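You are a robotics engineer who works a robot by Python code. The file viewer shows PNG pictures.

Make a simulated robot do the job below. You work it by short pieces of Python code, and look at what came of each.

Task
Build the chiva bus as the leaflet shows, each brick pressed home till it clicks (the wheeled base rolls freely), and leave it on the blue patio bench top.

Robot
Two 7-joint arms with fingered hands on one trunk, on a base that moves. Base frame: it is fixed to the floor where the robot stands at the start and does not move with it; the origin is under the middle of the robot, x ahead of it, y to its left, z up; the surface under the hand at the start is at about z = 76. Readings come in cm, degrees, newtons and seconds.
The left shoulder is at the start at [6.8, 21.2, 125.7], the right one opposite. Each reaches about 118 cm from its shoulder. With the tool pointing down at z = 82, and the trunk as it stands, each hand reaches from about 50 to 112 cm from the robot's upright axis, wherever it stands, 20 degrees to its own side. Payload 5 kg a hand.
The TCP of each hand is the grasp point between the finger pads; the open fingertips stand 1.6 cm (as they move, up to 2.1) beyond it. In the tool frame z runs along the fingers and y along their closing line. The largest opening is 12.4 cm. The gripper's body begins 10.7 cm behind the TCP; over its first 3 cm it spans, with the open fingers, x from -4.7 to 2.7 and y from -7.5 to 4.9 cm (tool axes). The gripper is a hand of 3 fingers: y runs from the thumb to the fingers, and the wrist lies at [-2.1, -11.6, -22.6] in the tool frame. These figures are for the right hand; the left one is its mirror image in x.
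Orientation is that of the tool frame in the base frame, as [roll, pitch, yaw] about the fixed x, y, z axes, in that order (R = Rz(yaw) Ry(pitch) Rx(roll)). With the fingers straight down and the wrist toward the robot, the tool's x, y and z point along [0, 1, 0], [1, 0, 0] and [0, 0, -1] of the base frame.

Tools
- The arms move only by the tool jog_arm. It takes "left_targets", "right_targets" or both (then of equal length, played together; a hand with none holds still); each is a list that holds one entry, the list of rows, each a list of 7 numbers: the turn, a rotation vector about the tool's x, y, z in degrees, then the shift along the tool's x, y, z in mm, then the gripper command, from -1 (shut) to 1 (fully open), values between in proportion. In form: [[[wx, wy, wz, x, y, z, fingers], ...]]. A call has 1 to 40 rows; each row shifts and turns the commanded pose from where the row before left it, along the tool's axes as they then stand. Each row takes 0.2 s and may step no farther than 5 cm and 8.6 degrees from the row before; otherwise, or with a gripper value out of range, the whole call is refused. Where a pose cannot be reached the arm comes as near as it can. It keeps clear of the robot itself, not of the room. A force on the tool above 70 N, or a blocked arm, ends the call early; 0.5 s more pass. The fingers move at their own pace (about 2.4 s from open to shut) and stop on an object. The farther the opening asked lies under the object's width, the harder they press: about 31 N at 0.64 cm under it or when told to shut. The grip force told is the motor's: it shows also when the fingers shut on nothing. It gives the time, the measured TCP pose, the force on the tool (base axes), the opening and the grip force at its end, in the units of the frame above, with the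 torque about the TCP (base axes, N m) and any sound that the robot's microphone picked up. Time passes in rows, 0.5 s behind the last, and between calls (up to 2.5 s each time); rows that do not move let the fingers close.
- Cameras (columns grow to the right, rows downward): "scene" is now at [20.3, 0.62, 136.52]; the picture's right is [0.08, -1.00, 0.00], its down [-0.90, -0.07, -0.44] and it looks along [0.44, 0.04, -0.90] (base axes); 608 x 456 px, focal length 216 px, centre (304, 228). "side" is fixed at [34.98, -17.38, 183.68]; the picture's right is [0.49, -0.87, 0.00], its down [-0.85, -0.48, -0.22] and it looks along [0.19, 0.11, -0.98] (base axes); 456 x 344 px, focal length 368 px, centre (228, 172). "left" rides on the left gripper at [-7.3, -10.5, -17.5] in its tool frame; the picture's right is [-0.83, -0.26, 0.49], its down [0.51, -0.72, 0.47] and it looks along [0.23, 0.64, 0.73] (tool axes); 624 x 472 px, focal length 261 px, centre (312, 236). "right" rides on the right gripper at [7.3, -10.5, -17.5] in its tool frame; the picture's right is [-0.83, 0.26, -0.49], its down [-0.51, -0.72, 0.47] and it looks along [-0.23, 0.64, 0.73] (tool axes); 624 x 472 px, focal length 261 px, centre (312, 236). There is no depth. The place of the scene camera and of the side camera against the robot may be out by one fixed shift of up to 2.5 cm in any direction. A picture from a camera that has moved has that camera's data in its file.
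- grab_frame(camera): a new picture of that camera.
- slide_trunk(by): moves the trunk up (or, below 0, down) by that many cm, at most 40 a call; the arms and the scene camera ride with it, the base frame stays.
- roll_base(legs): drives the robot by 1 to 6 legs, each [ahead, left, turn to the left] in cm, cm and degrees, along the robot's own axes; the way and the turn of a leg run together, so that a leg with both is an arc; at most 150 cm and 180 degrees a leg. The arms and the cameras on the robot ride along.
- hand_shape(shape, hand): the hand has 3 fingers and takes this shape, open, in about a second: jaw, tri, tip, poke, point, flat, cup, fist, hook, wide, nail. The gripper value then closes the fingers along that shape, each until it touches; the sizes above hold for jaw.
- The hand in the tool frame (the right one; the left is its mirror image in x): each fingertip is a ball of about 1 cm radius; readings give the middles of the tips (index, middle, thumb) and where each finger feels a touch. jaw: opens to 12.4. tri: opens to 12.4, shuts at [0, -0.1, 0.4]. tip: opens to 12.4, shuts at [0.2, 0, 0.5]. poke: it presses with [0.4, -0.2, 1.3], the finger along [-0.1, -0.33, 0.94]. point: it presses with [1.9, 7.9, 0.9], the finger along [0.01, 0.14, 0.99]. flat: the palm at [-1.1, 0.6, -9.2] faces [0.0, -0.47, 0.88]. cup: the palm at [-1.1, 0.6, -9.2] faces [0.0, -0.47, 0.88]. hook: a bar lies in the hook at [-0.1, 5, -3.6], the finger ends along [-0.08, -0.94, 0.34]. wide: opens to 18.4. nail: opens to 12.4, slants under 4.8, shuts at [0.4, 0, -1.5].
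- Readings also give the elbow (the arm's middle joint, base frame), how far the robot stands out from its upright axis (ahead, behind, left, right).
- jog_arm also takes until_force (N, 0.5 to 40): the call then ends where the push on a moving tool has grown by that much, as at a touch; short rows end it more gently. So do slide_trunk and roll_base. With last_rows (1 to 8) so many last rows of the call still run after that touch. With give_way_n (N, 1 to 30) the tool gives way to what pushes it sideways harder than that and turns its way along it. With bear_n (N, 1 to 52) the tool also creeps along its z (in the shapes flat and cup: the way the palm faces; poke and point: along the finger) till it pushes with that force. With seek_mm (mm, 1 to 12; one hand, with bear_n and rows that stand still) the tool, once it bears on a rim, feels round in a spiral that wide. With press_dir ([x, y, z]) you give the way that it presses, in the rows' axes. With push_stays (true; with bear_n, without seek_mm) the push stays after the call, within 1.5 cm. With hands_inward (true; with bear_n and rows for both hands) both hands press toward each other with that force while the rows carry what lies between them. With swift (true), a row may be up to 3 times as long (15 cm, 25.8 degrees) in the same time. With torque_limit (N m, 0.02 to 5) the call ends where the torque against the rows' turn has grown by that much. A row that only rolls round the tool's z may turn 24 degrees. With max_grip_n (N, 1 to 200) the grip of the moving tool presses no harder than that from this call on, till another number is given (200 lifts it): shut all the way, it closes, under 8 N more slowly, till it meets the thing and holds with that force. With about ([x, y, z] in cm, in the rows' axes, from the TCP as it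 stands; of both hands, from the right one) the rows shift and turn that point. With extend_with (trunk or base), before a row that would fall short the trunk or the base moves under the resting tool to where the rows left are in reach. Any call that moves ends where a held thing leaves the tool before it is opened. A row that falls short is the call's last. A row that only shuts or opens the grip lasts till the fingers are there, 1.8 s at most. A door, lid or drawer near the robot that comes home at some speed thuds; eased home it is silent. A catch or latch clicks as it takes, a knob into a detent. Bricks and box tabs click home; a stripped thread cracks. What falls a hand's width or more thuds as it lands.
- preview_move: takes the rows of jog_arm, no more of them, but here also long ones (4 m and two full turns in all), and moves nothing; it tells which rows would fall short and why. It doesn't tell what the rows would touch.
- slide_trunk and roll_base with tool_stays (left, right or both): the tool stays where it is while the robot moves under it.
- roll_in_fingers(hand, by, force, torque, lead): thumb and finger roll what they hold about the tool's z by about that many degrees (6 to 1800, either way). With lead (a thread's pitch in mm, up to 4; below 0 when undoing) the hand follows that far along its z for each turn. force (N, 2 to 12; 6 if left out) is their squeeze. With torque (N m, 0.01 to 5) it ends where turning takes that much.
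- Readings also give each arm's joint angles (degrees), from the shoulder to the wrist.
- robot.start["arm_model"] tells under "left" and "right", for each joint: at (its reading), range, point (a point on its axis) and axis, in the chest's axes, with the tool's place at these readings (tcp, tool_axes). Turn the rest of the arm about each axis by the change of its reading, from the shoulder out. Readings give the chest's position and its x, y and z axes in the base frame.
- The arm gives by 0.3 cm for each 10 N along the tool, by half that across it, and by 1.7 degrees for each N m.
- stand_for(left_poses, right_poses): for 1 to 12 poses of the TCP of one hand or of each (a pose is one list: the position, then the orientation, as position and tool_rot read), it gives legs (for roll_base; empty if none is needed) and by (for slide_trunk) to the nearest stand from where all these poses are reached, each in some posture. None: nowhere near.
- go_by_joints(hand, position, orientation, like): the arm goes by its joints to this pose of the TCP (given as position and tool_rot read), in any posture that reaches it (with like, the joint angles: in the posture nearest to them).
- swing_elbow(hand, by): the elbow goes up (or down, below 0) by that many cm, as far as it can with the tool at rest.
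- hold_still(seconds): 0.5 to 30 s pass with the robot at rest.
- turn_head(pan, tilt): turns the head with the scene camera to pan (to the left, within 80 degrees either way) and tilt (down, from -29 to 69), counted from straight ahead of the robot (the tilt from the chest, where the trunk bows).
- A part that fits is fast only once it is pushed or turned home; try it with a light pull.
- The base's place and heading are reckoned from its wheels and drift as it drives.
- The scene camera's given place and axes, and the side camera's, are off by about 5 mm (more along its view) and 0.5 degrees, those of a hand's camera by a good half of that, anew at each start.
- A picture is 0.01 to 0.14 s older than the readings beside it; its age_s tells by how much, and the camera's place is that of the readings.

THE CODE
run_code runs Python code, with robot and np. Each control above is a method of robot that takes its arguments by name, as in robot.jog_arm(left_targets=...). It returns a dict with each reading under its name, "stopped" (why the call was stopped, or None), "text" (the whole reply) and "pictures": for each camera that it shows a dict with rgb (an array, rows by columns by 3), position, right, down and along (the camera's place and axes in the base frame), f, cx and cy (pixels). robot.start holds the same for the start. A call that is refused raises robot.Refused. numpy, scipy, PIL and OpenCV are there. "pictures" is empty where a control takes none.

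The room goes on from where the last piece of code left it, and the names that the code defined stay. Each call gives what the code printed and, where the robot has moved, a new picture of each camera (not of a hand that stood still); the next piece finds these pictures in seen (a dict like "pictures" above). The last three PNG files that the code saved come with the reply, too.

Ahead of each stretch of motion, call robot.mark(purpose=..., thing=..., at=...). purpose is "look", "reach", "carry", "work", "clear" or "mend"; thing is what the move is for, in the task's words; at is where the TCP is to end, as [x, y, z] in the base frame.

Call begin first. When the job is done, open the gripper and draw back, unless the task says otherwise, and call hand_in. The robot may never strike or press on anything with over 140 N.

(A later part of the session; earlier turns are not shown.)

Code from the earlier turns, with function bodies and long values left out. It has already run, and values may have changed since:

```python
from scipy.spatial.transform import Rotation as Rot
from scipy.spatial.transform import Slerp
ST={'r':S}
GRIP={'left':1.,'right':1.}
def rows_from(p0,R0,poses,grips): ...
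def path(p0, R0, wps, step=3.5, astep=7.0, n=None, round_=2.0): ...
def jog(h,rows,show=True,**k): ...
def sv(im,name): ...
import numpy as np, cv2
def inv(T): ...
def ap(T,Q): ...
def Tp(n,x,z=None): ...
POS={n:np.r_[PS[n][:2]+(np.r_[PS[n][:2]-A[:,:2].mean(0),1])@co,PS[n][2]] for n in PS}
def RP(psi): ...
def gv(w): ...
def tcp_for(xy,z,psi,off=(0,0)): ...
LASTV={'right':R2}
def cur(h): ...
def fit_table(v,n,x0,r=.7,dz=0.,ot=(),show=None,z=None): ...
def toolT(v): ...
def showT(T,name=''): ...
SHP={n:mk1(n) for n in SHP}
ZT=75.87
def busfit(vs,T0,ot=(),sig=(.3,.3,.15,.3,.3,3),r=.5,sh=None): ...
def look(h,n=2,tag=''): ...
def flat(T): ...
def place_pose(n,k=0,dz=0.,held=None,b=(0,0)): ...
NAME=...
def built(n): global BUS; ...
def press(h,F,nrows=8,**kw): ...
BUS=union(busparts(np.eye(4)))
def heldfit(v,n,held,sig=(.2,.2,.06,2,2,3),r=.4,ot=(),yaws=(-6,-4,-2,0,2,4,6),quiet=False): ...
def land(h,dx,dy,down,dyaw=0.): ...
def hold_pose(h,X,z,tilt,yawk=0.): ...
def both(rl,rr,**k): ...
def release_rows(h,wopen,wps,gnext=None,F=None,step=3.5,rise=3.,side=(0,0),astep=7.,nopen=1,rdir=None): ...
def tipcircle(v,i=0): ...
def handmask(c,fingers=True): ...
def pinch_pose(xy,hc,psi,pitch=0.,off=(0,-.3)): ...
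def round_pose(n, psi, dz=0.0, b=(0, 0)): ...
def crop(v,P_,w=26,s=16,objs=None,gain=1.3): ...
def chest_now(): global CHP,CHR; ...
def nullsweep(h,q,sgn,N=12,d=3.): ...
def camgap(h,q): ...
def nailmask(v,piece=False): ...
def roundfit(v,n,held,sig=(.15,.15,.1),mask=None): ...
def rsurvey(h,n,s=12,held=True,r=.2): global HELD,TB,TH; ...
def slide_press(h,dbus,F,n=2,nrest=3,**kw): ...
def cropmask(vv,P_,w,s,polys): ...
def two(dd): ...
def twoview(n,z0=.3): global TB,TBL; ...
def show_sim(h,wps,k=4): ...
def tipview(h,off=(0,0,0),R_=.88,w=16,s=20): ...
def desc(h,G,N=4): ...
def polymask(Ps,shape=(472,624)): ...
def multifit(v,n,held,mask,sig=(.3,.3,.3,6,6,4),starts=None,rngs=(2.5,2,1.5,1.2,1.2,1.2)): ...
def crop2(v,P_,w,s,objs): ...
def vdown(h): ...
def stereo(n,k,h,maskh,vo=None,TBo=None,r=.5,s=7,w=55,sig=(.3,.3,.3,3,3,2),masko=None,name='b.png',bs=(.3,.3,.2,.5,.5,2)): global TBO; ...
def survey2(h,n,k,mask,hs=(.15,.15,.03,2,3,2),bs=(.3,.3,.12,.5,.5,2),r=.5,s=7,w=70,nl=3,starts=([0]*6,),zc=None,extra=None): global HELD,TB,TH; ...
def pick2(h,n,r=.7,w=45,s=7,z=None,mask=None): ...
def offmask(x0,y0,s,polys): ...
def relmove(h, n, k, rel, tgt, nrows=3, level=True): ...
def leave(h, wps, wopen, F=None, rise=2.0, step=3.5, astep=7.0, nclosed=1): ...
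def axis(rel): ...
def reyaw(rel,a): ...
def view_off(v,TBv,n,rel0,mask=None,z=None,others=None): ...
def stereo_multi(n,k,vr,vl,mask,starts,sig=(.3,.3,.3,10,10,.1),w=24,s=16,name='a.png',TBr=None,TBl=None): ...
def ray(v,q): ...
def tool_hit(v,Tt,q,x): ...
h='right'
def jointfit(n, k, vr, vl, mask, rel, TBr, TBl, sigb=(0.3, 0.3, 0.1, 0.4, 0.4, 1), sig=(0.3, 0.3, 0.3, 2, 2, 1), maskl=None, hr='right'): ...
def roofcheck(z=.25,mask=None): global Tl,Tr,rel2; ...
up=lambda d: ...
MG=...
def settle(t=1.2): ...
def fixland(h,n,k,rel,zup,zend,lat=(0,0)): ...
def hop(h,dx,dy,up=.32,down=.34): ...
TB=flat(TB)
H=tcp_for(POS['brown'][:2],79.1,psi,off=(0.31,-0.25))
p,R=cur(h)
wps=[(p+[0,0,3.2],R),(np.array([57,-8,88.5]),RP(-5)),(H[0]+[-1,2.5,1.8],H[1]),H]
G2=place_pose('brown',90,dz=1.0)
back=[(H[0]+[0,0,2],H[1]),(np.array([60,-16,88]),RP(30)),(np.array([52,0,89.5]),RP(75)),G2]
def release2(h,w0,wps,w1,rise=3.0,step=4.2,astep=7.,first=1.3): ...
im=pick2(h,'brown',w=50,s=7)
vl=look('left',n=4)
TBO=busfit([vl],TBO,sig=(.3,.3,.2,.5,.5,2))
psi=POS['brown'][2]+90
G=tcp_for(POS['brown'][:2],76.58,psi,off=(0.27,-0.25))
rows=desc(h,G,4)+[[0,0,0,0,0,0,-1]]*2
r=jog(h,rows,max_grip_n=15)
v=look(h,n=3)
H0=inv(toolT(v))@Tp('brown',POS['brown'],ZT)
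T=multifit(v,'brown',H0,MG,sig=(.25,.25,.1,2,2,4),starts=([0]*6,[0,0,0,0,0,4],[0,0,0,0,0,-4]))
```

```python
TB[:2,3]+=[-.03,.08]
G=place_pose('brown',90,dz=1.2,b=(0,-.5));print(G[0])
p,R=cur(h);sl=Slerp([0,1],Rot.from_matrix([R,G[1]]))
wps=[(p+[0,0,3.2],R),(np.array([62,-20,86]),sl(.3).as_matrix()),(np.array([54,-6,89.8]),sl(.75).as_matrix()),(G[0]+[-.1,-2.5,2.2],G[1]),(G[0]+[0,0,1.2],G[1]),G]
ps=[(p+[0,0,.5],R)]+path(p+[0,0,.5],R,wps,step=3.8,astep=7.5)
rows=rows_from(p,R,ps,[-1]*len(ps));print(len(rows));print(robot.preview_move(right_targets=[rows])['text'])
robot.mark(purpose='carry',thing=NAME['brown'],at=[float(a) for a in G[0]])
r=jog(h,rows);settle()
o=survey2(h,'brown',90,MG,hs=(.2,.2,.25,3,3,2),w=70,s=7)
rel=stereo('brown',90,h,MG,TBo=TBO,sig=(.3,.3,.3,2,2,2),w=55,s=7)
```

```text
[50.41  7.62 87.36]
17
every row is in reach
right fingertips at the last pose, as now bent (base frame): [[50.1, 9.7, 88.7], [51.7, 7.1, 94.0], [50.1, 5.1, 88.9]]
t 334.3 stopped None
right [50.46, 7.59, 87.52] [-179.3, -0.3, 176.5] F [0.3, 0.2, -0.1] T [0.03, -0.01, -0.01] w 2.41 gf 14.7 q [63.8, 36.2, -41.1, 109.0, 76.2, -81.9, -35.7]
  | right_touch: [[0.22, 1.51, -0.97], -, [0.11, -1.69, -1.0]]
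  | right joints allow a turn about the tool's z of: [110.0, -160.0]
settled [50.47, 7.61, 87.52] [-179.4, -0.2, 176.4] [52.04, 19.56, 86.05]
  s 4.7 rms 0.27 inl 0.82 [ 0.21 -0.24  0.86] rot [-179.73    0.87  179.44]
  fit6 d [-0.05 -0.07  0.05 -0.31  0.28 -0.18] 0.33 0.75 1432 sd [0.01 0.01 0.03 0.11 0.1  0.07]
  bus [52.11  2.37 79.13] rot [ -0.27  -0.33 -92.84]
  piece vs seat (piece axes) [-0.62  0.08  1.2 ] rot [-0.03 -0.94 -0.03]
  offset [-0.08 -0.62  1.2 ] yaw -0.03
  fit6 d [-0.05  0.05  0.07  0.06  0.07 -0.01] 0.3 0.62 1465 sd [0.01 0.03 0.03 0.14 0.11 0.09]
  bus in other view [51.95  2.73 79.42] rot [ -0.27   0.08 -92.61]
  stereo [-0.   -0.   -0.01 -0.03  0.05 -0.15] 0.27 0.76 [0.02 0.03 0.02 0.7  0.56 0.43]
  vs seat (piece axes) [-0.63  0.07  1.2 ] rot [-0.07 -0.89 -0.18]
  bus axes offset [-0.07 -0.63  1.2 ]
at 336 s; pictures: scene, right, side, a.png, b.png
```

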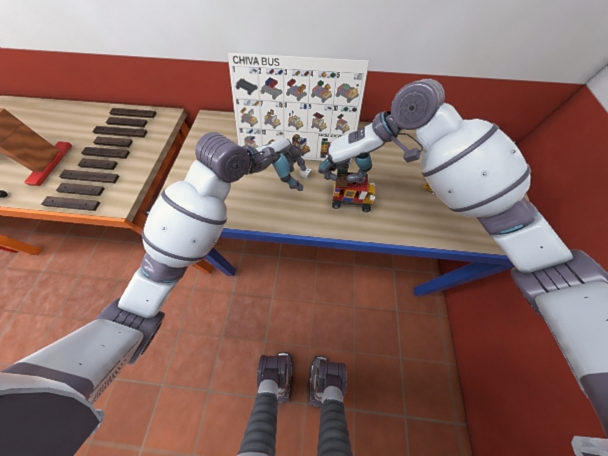

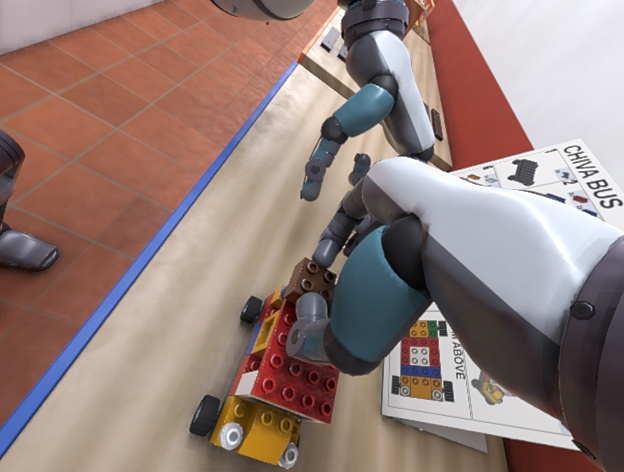

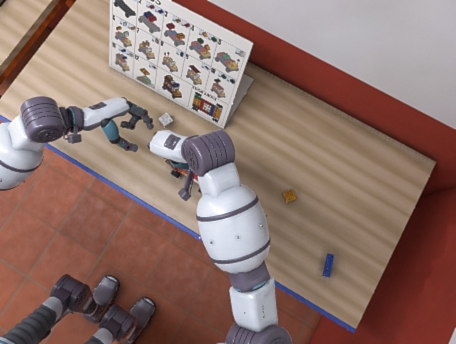

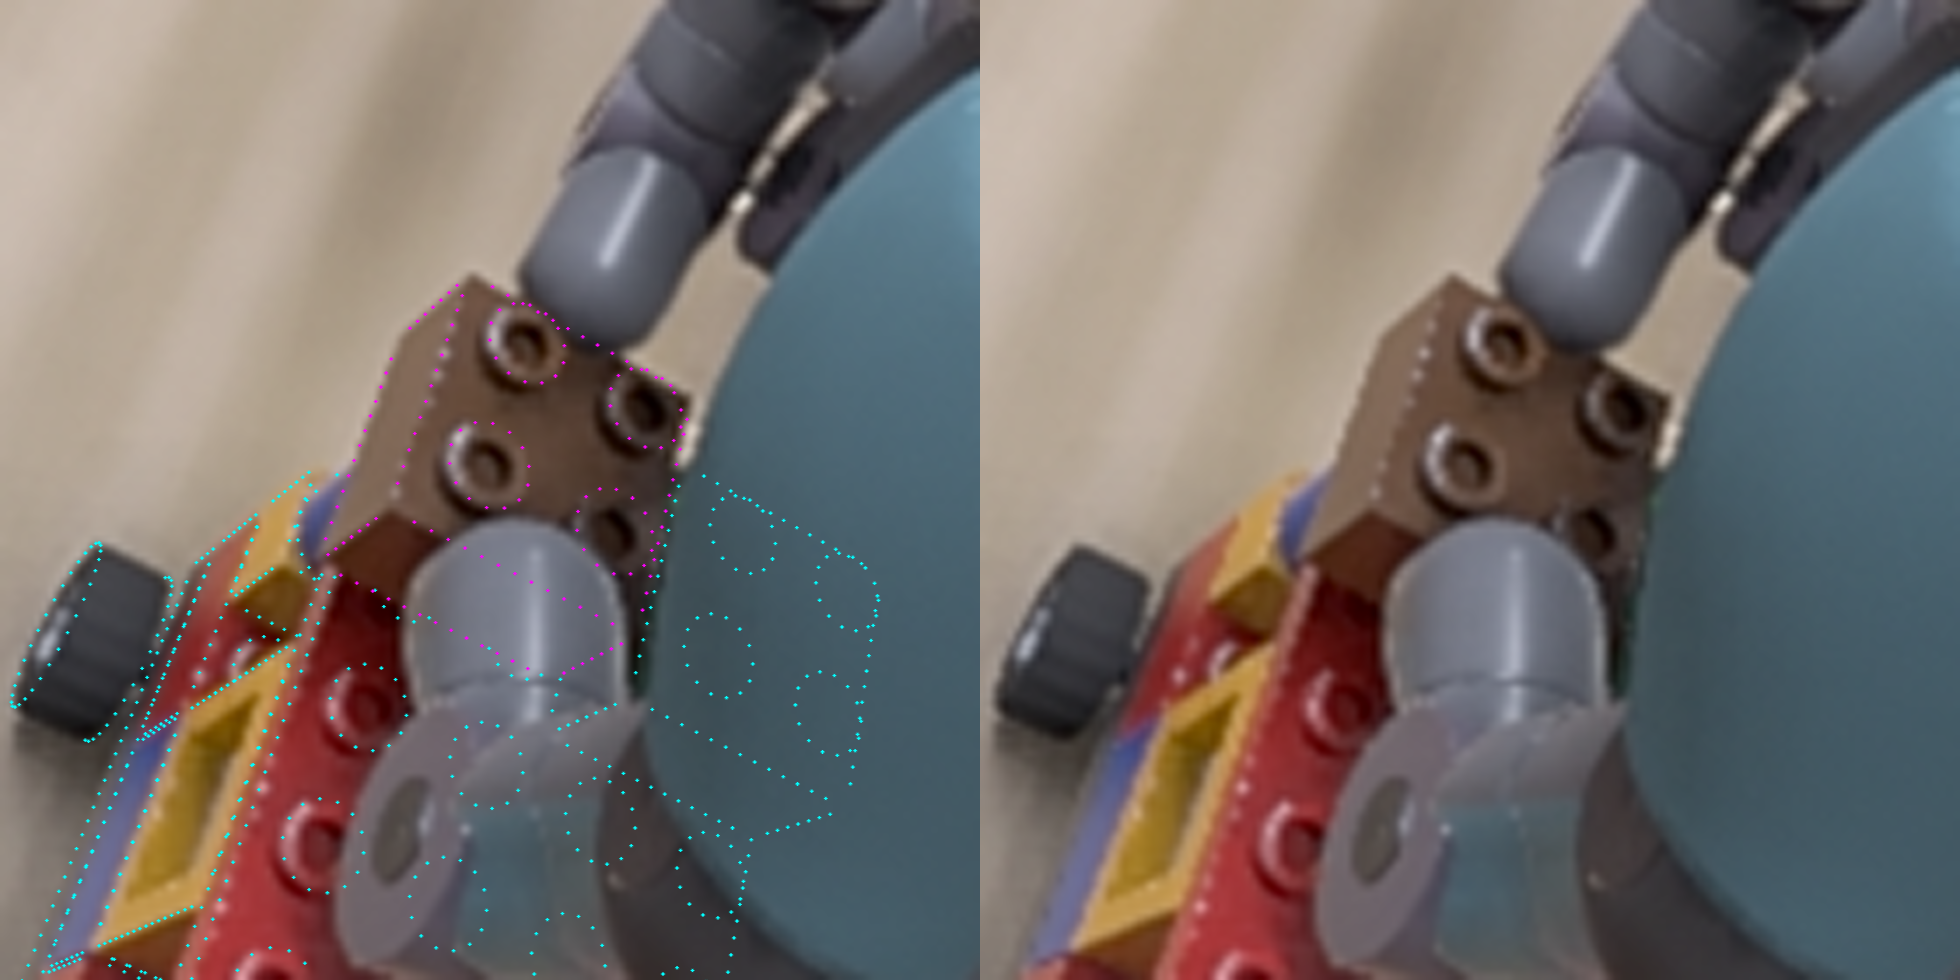

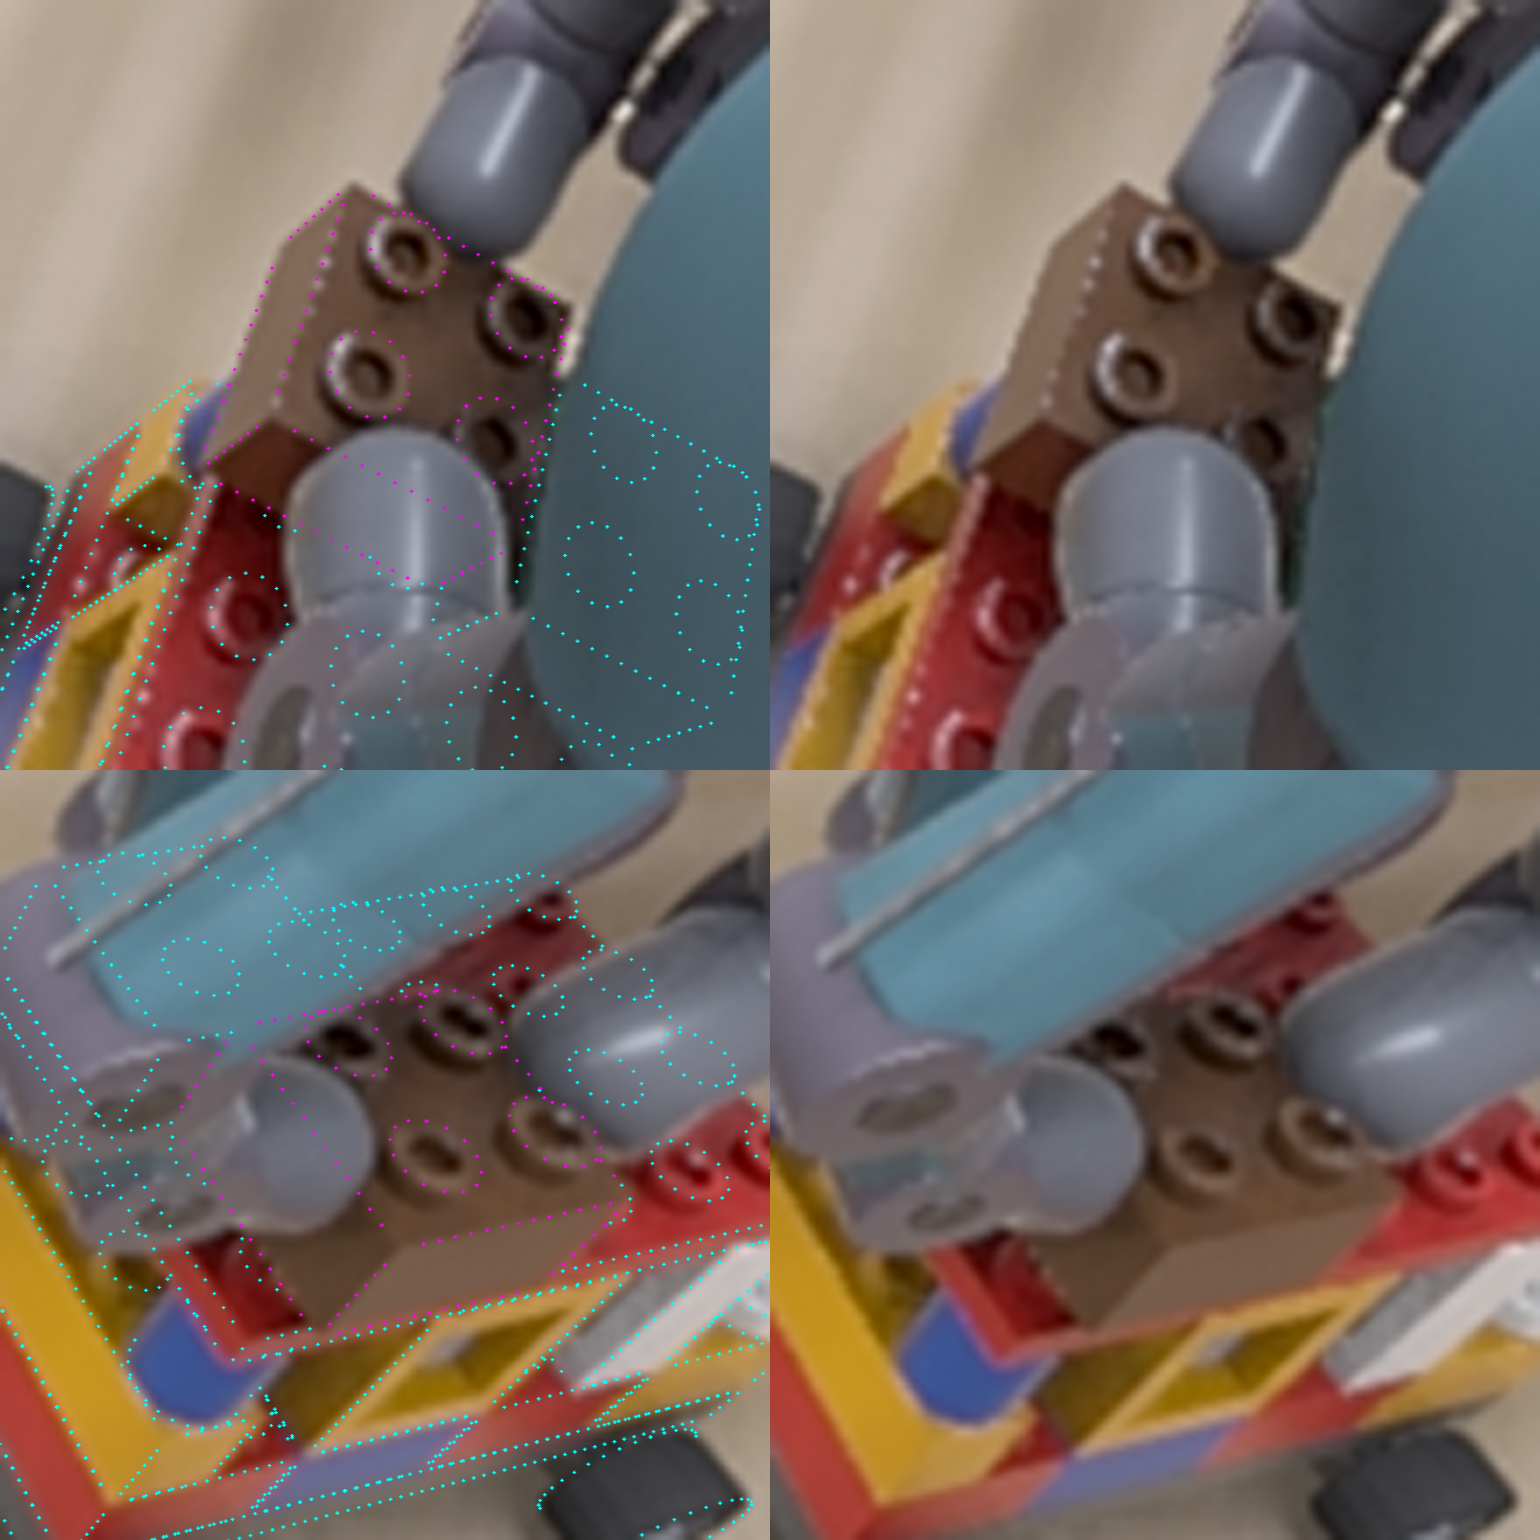

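```python
rows=relmove(h,'brown',90,rel,[0.01,-.08,.64],nrows=3);print(np.round(rows,2))
robot.mark(purpose='carry',thing=NAME['brown'],at=[51.0,7.5,86.95])
r=jog(h,rows);settle(.8)
o=survey2(h,'brown',90,MG,hs=(.15,.15,.1,2,2,2),w=70,s=7)
rel=stereo('brown',90,h,MG,TBo=TBO,sig=(.3,.3,.3,2,2,2),w=45,s=8)
```

```text
[[-0.04  0.53 -0.11 -3.36 -0.46  1.68 -1.  ]
 [-0.02  0.35 -0.07 -2.26 -0.3   2.22 -1.  ]
 [ 0.    0.    0.   -0.03  0.02  1.69 -1.  ]]
t 336.4 stopped None
right [51.06, 7.49, 86.72] [-179.3, -0.7, 176.5] F [-0.3, -0.6, 0.1] T [0.03, -0.03, 0.01] w 2.41 gf 14.9 q [63.9, 35.8, -41.2, 107.5, 76.4, -81.8, -36.6]
  | right_touch: [[0.11, 1.6, -1.05], -, [0.06, -1.72, -1.04]]
  | right joints allow a turn about the tool's z of: [110.0, -160.0]
settled [51.06, 7.49, 86.73] [-179.3, -0.7, 176.4] [52.04, 19.56, 86.05]
  s 4.6 rms 0.29 inl 0.82 [ 0.2  -0.22  0.87] rot [-179.6     1.17  179.35]
  fit6 d [-0.02 -0.03 -0.09 -0.2   0.24 -0.04] 0.33 0.72 1447 sd [0.01 0.01 0.03 0.11 0.1  0.07]
  bus [52.15  2.32 79.04] rot [ -0.22  -0.22 -92.88]
  piece vs seat (piece axes) [-0.    0.02  0.52] rot [-0.09 -0.7   0.08]
  offset [-0.02 -0.    0.52] yaw 0.08
  fit6 d [ 0.02  0.02  0.01 -0.06  0.04  0.  ] 0.29 0.64 1518 sd [0.01 0.03 0.03 0.14 0.1  0.09]
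  bus in other view [51.94  2.73 79.43] rot [ -0.3    0.02 -92.61]
  stereo [-0.02 -0.03  0.04  0.14  0.09 -0.17] 0.29 0.8 [0.02 0.03 0.02 0.73 0.57 0.46]
  vs seat (piece axes) [-0.02 -0.01  0.56] rot [ 0.05 -0.61 -0.1 ]
  bus axes offset [ 0.01 -0.02  0.56]
at 337 s; pictures: scene, right, side, a.png, b.png
```

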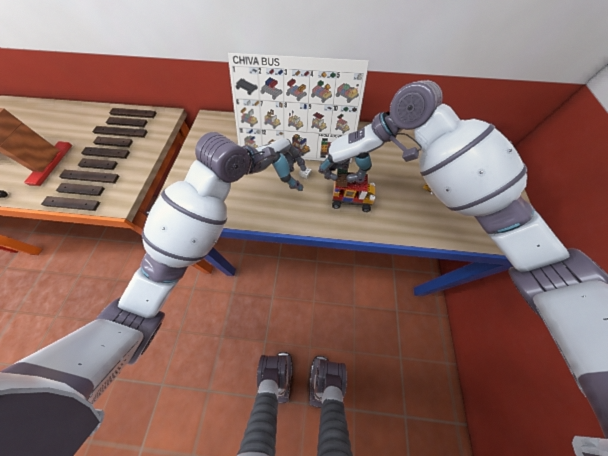

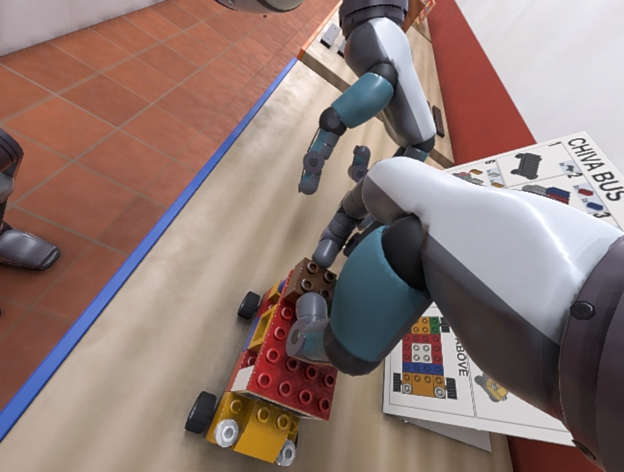

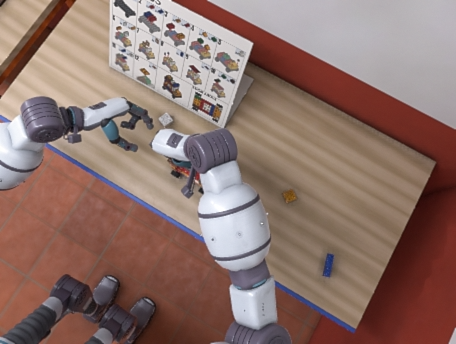

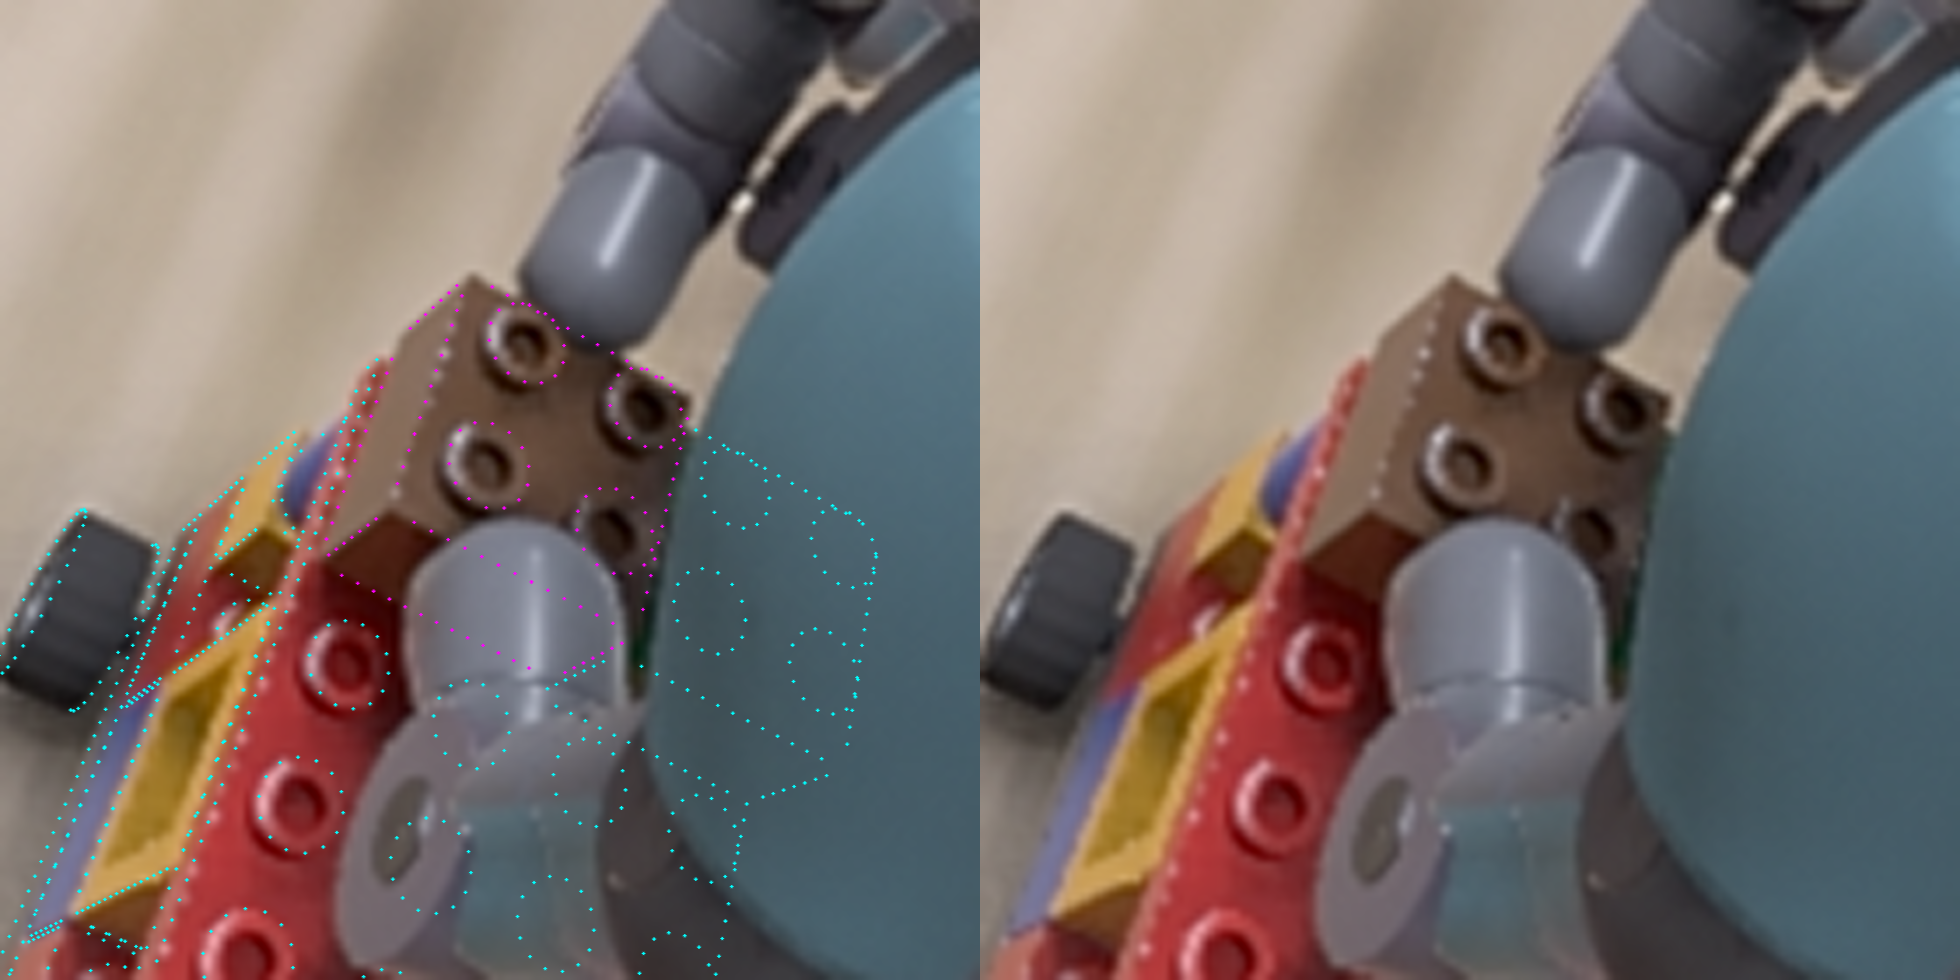

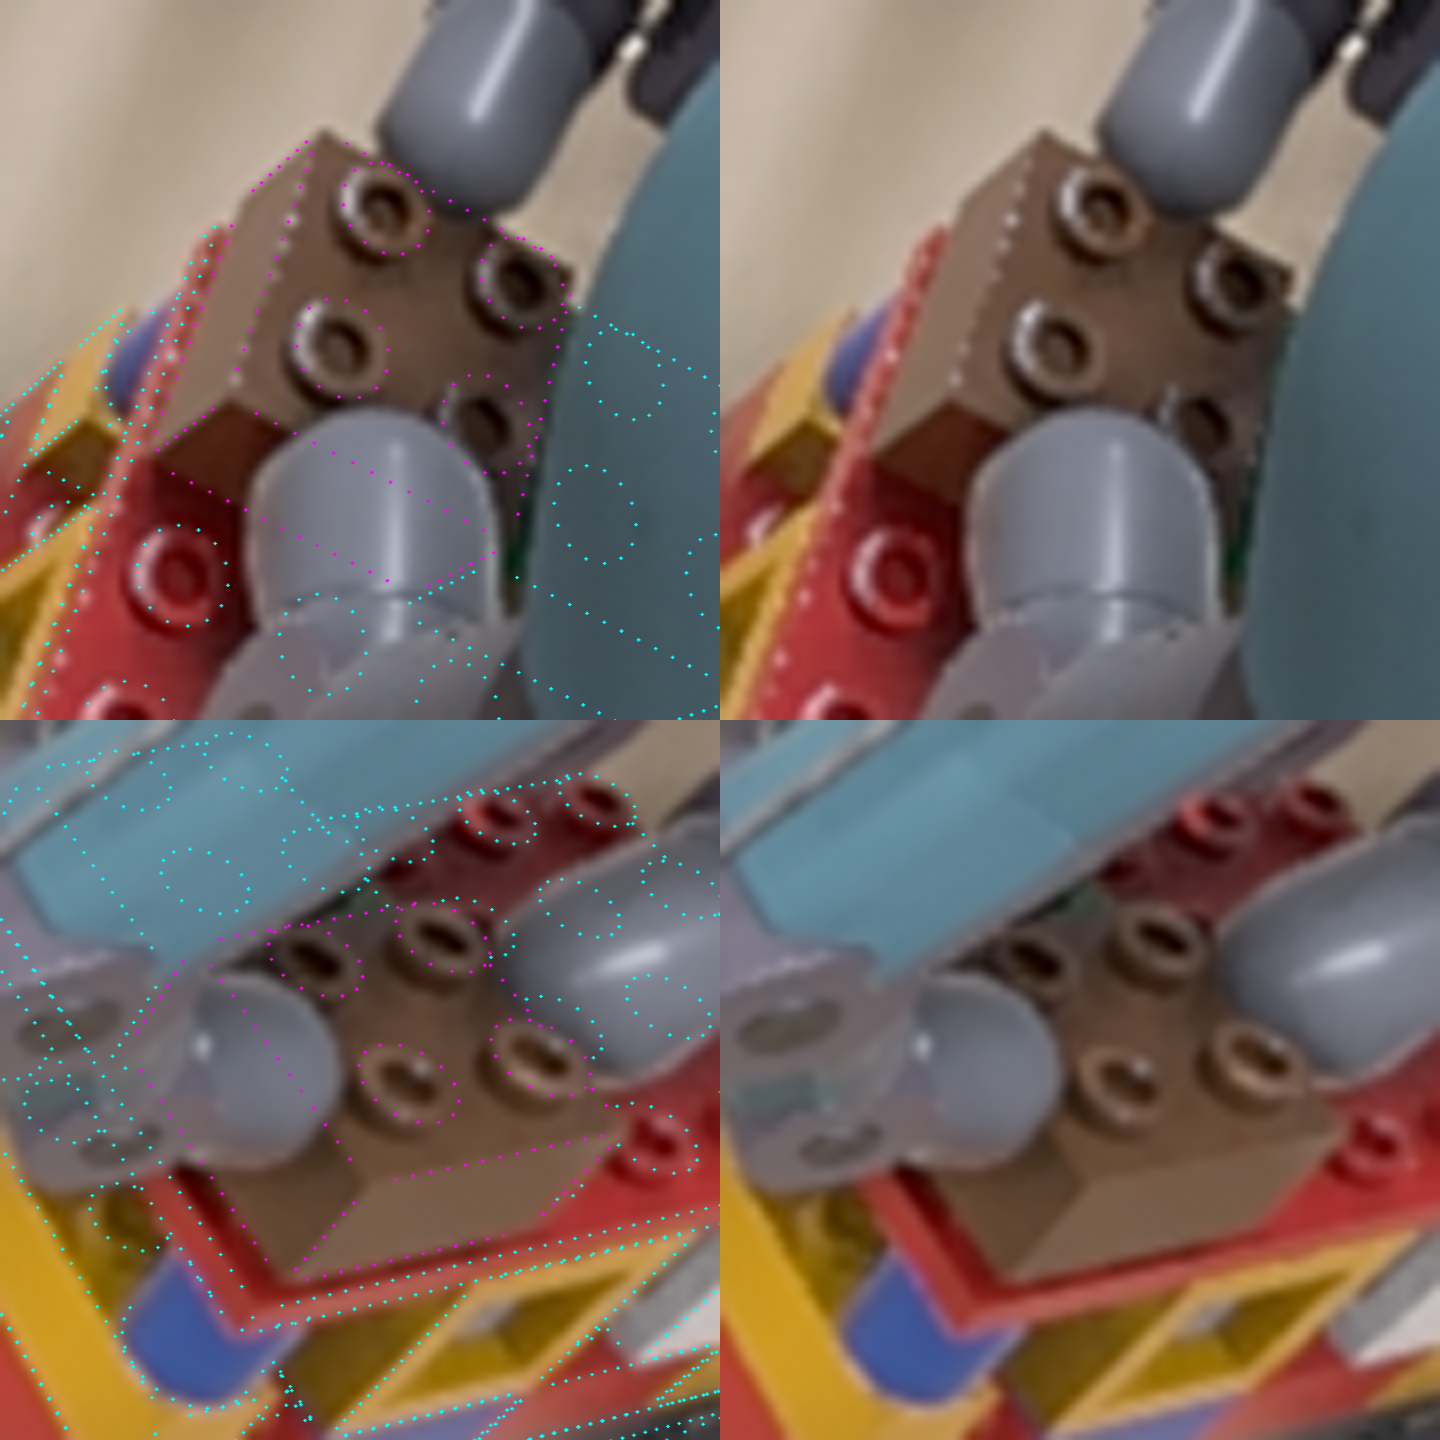

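```python
robot.mark(purpose='work',thing=NAME['brown'],at=[51.06,7.49,86.1])
r=land(h,0,0,.27)
ok=press('right',15,9,press_dir=vdown('right'))
o=survey2(h,'brown',90,MG,hs=(.15,.15,.3,2,2,2),w=70,s=7)
rel=stereo('brown',90,h,MG,TBo=TBO,sig=(.3,.3,.3,2,2,2),w=45,s=8)
```

```text
t 338.0 stopped None
right [51.0, 7.38, 86.66] [-179.4, -0.6, 176.5] F [-0.9, 0.0, 4.6] T [0.0, -0.02, 0.0] w 2.42 gf 15.0 q [63.7, 35.9, -41.2, 107.4, 76.4, -81.6, -36.8]
  | right_touch: [[0.25, 1.55, -0.89], -, [0.05, -1.66, -0.97]]
  | right joints allow a turn about the tool's z of: [110.0, -160.0]
t 340.2 stopped None
right [51.26, 7.44, 86.37] [-179.5, -0.5, 176.4] F [0.5, 0.6, 13.5] T [0.01, 0.03, 0.02] w 2.53 gf 15.4 q [63.6, 35.9, -41.2, 107.3, 76.3, -81.4, -37.1]
  | right_touch: [[0.17, 1.51, -0.96], -, [0.2, -1.75, -0.99]]
  | right joints allow a turn about the tool's z of: [110.0, -160.0]
no click
  s 4.7 rms 0.27 inl 0.89 [ 0.2  -0.15  0.8 ] rot [-179.26    0.59  179.34]
  fit6 d [-0.01 -0.02  0.01 -0.44  0.26  0.05] 0.33 0.74 1425 sd [0.01 0.01 0.03 0.11 0.1  0.07]
  bus [52.2   2.44 79.05] rot [ -0.24  -0.45 -92.82]
  piece vs seat (piece axes) [ 0.02 -0.06  0.27] rot [ 0.61 -0.31  0.08]
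  offset [0.06 0.02 0.27] yaw 0.08
  fit6 d [ 0.06 -0.14 -0.13 -0.06  0.01  0.11] 0.3 0.63 1514 sd [0.01 0.03 0.03 0.14 0.1  0.09]
  bus in other view [52.06  2.89 79.3 ] rot [ -0.31  -0.05 -92.5 ]
  stereo [-0.04 -0.08  0.11 -0.03 -0.02 -0.41] 0.27 0.81 [0.02 0.03 0.02 0.74 0.57 0.46]
  vs seat (piece axes) [-0.02 -0.14  0.38] rot [ 0.59 -0.33 -0.33]
  bus axes offset [ 0.14 -0.02  0.38]
at 340 s; pictures: scene, right, side, a.png, b.png
```

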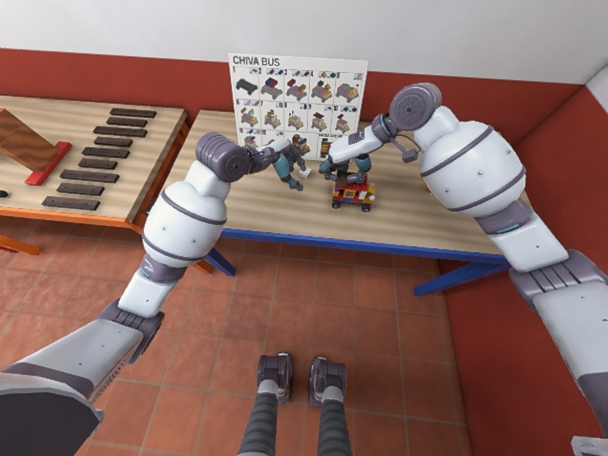

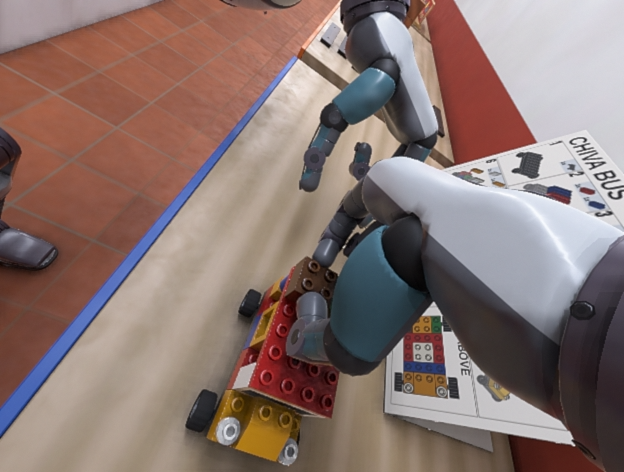

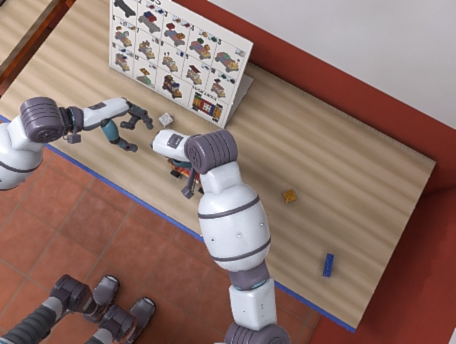

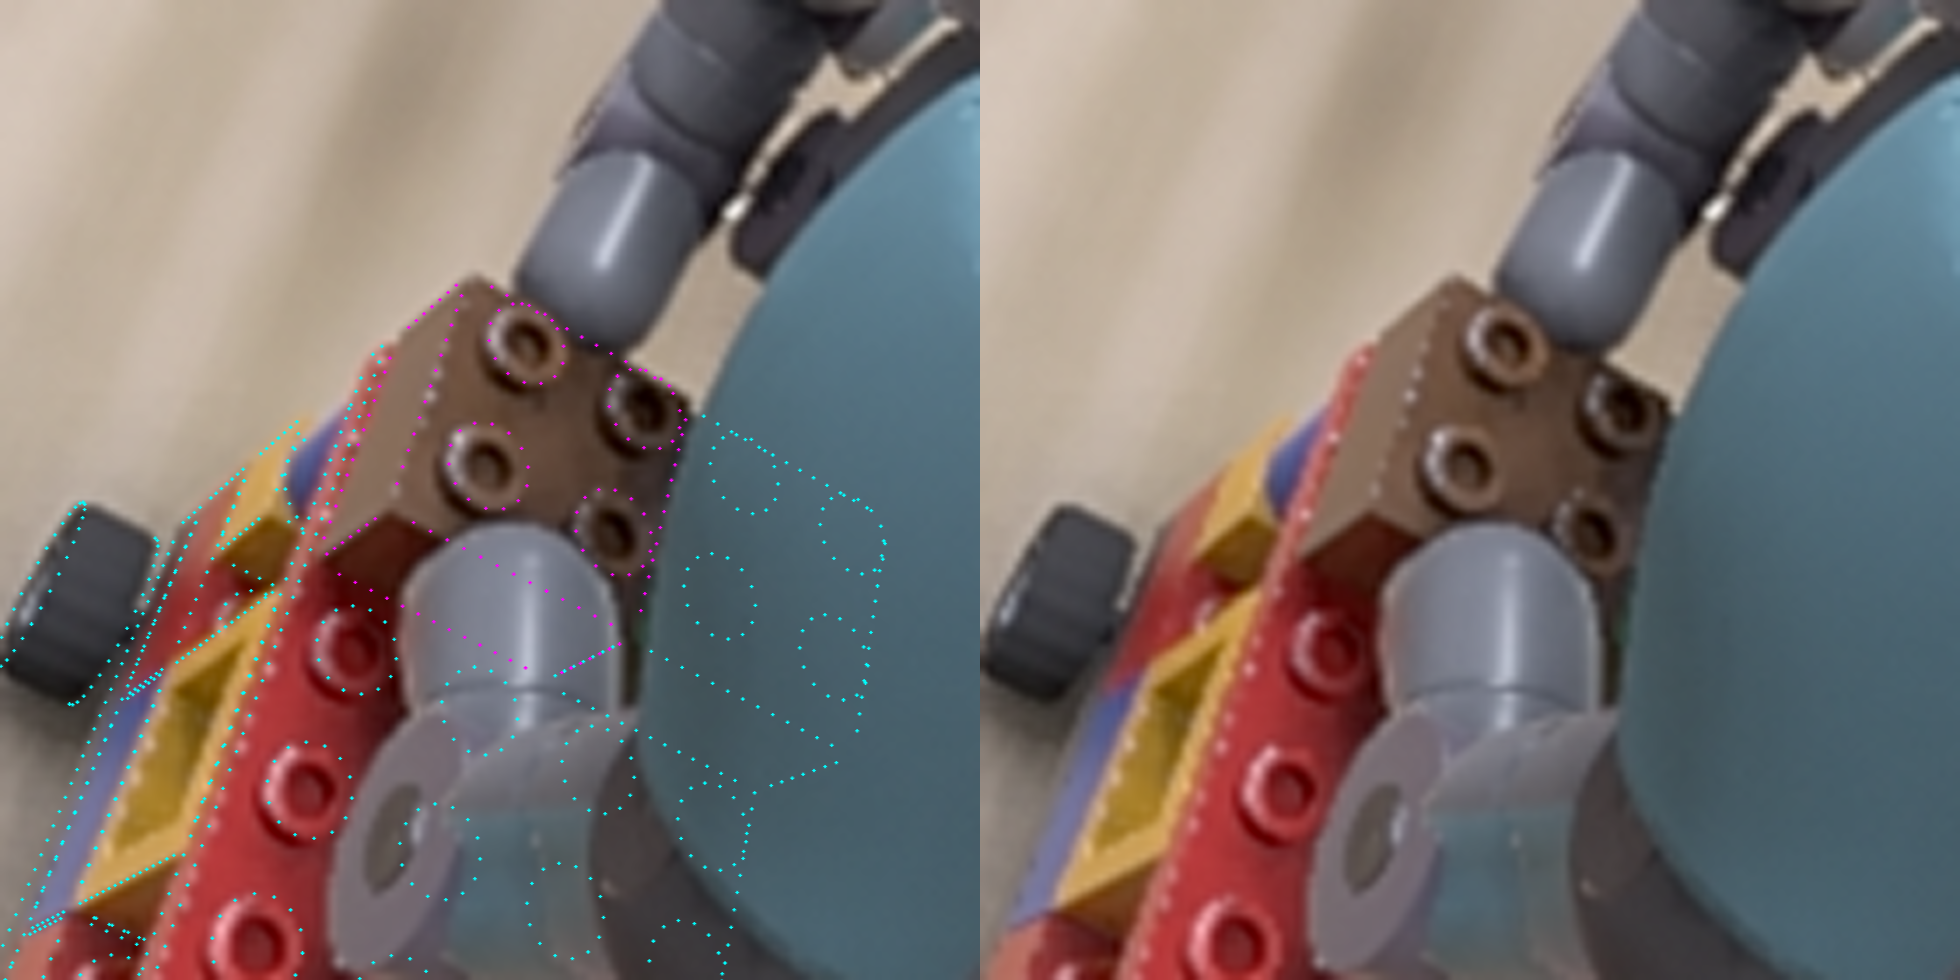

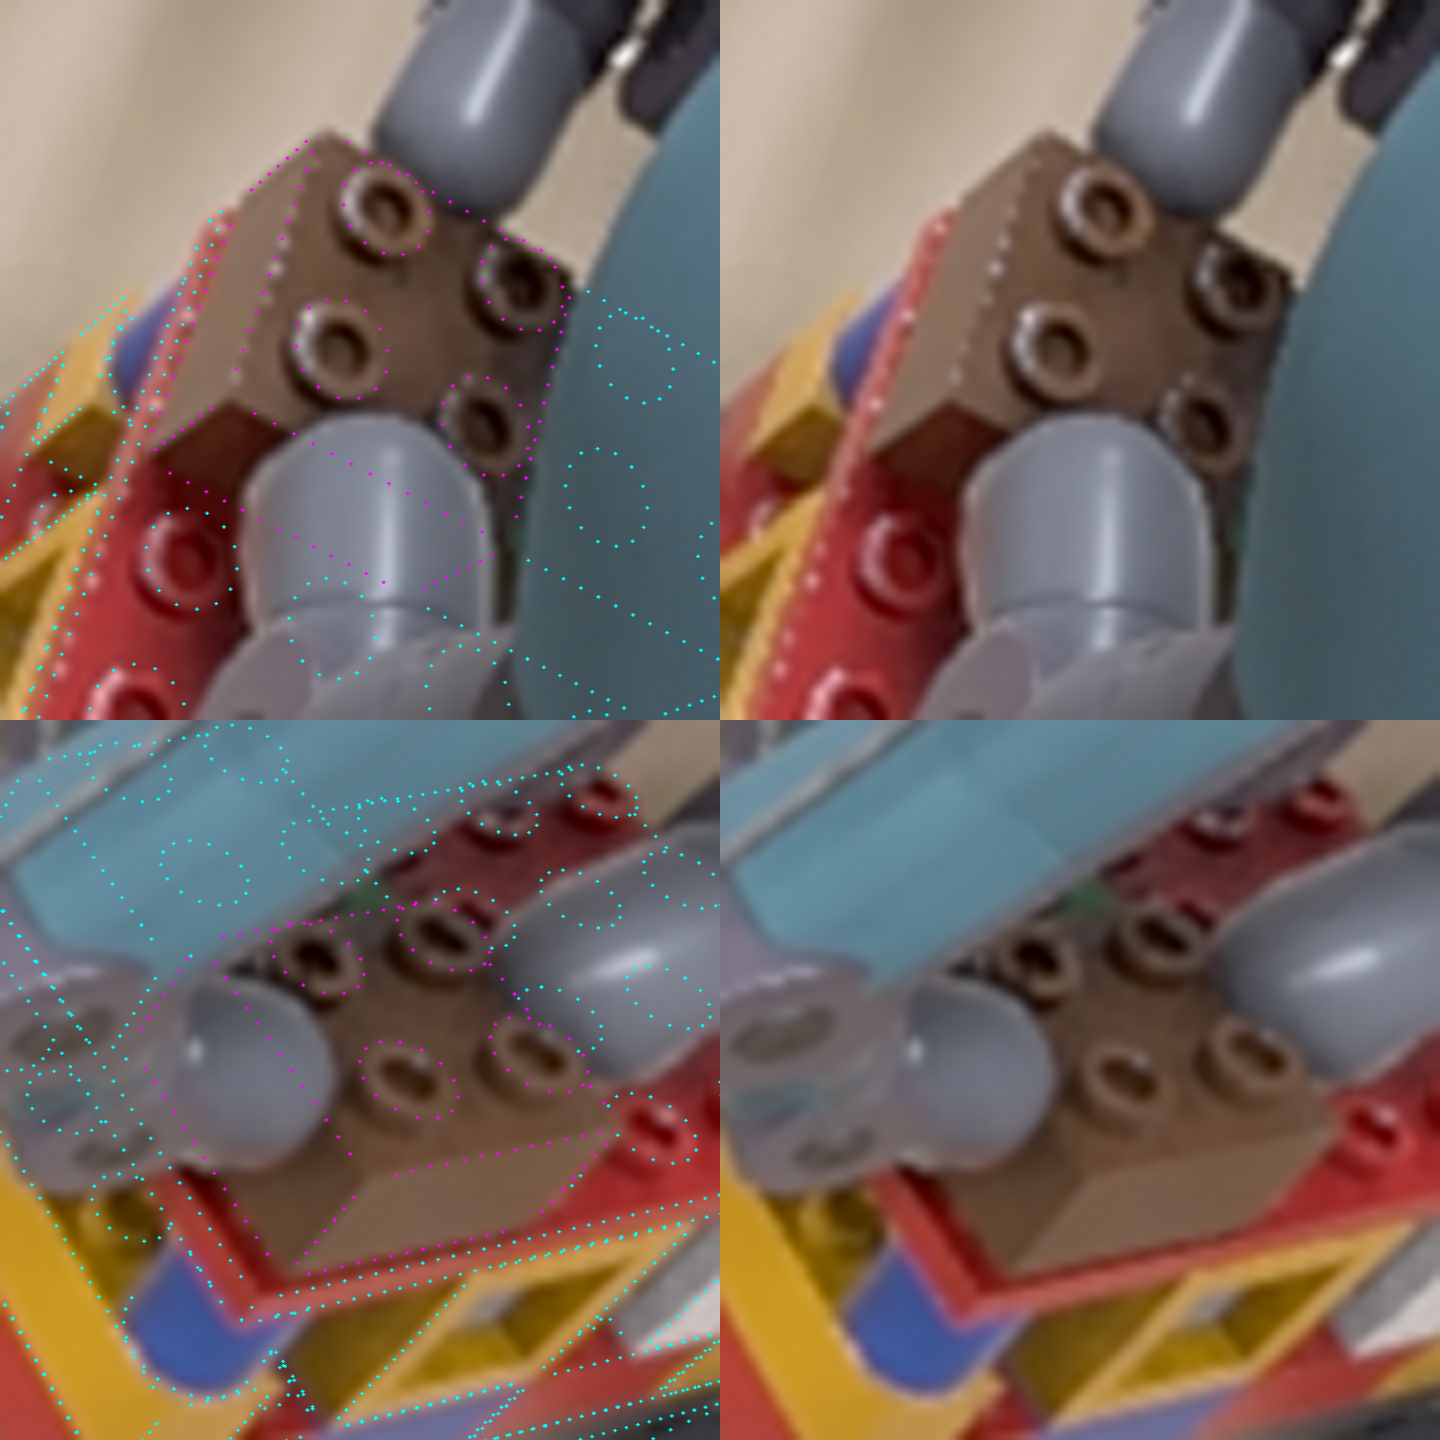

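```python
p,R=cur(h);e=flat(TB)[:3,:3]@[-.13,0,0];z=np.array([0,0,1.])
ps=[(p+z*.45,R),(p+z*.72,R),(p+z*.72+e,R)]
robot.mark(purpose='mend',thing=NAME['brown'],at=[51.2,7.55,86.7])
r=jog(h,rows_from(p,R,ps,[-1]*3));settle(.8)
o=survey2(h,'brown',90,MG,hs=(.15,.15,.1,2,2,2),w=70,s=7)
rel=stereo('brown',90,h,MG,TBo=TBO,sig=(.3,.3,.3,2,2,2),w=45,s=8)
```

```text
t 341.2 stopped None
right [51.12, 7.51, 86.53] [-179.3, -0.7, 176.4] F [-1.2, 0.3, 0.9] T [0.0, 0.0, 0.02] w 2.37 gf 15.0 q [63.7, 35.8, -41.3, 107.4, 76.2, -81.6, -36.7]
  | right_touch: [[0.16, 1.38, -1.01], -, [0.15, -1.63, -1.0]]
  | right joints allow a turn about the tool's z of: [110.0, -160.0]
settled [51.13, 7.5, 86.53] [-179.3, -0.7, 176.3] [52.12, 19.53, 86.02]
  s 4.5 rms 0.32 inl 0.76 [ 0.21 -0.24  0.84] rot [-178.73    0.92  179.15]
  fit6 d [-0.04  0.01  0.05 -0.24  0.28 -0.09] 0.34 0.73 1440 sd [0.01 0.01 0.03 0.12 0.1  0.07]
  bus [52.15  2.51 79.1 ] rot [ -0.27  -0.25 -92.91]
  piece vs seat (piece axes) [ 0.03 -0.01  0.28] rot [ 0.89 -0.49  0.24]
  offset [0.01 0.03 0.28] yaw 0.24
  fit6 d [ 0.   -0.03 -0.03  0.04 -0.01 -0.09] 0.3 0.62 1530 sd [0.01 0.03 0.03 0.14 0.1  0.09]
  bus in other view [51.97  2.75 79.27] rot [ -0.3   -0.01 -92.59]
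  stereo [-0.01 -0.02  0.01 -0.22  0.12 -0.19] 0.28 0.8 [0.02 0.03 0.02 0.72 0.57 0.46]
  vs seat (piece axes) [ 0.03 -0.03  0.28] rot [ 0.67 -0.37  0.05]
  bus axes offset [0.03 0.03 0.28]
at 342 s; pictures: scene, side, a.png, b.png
```

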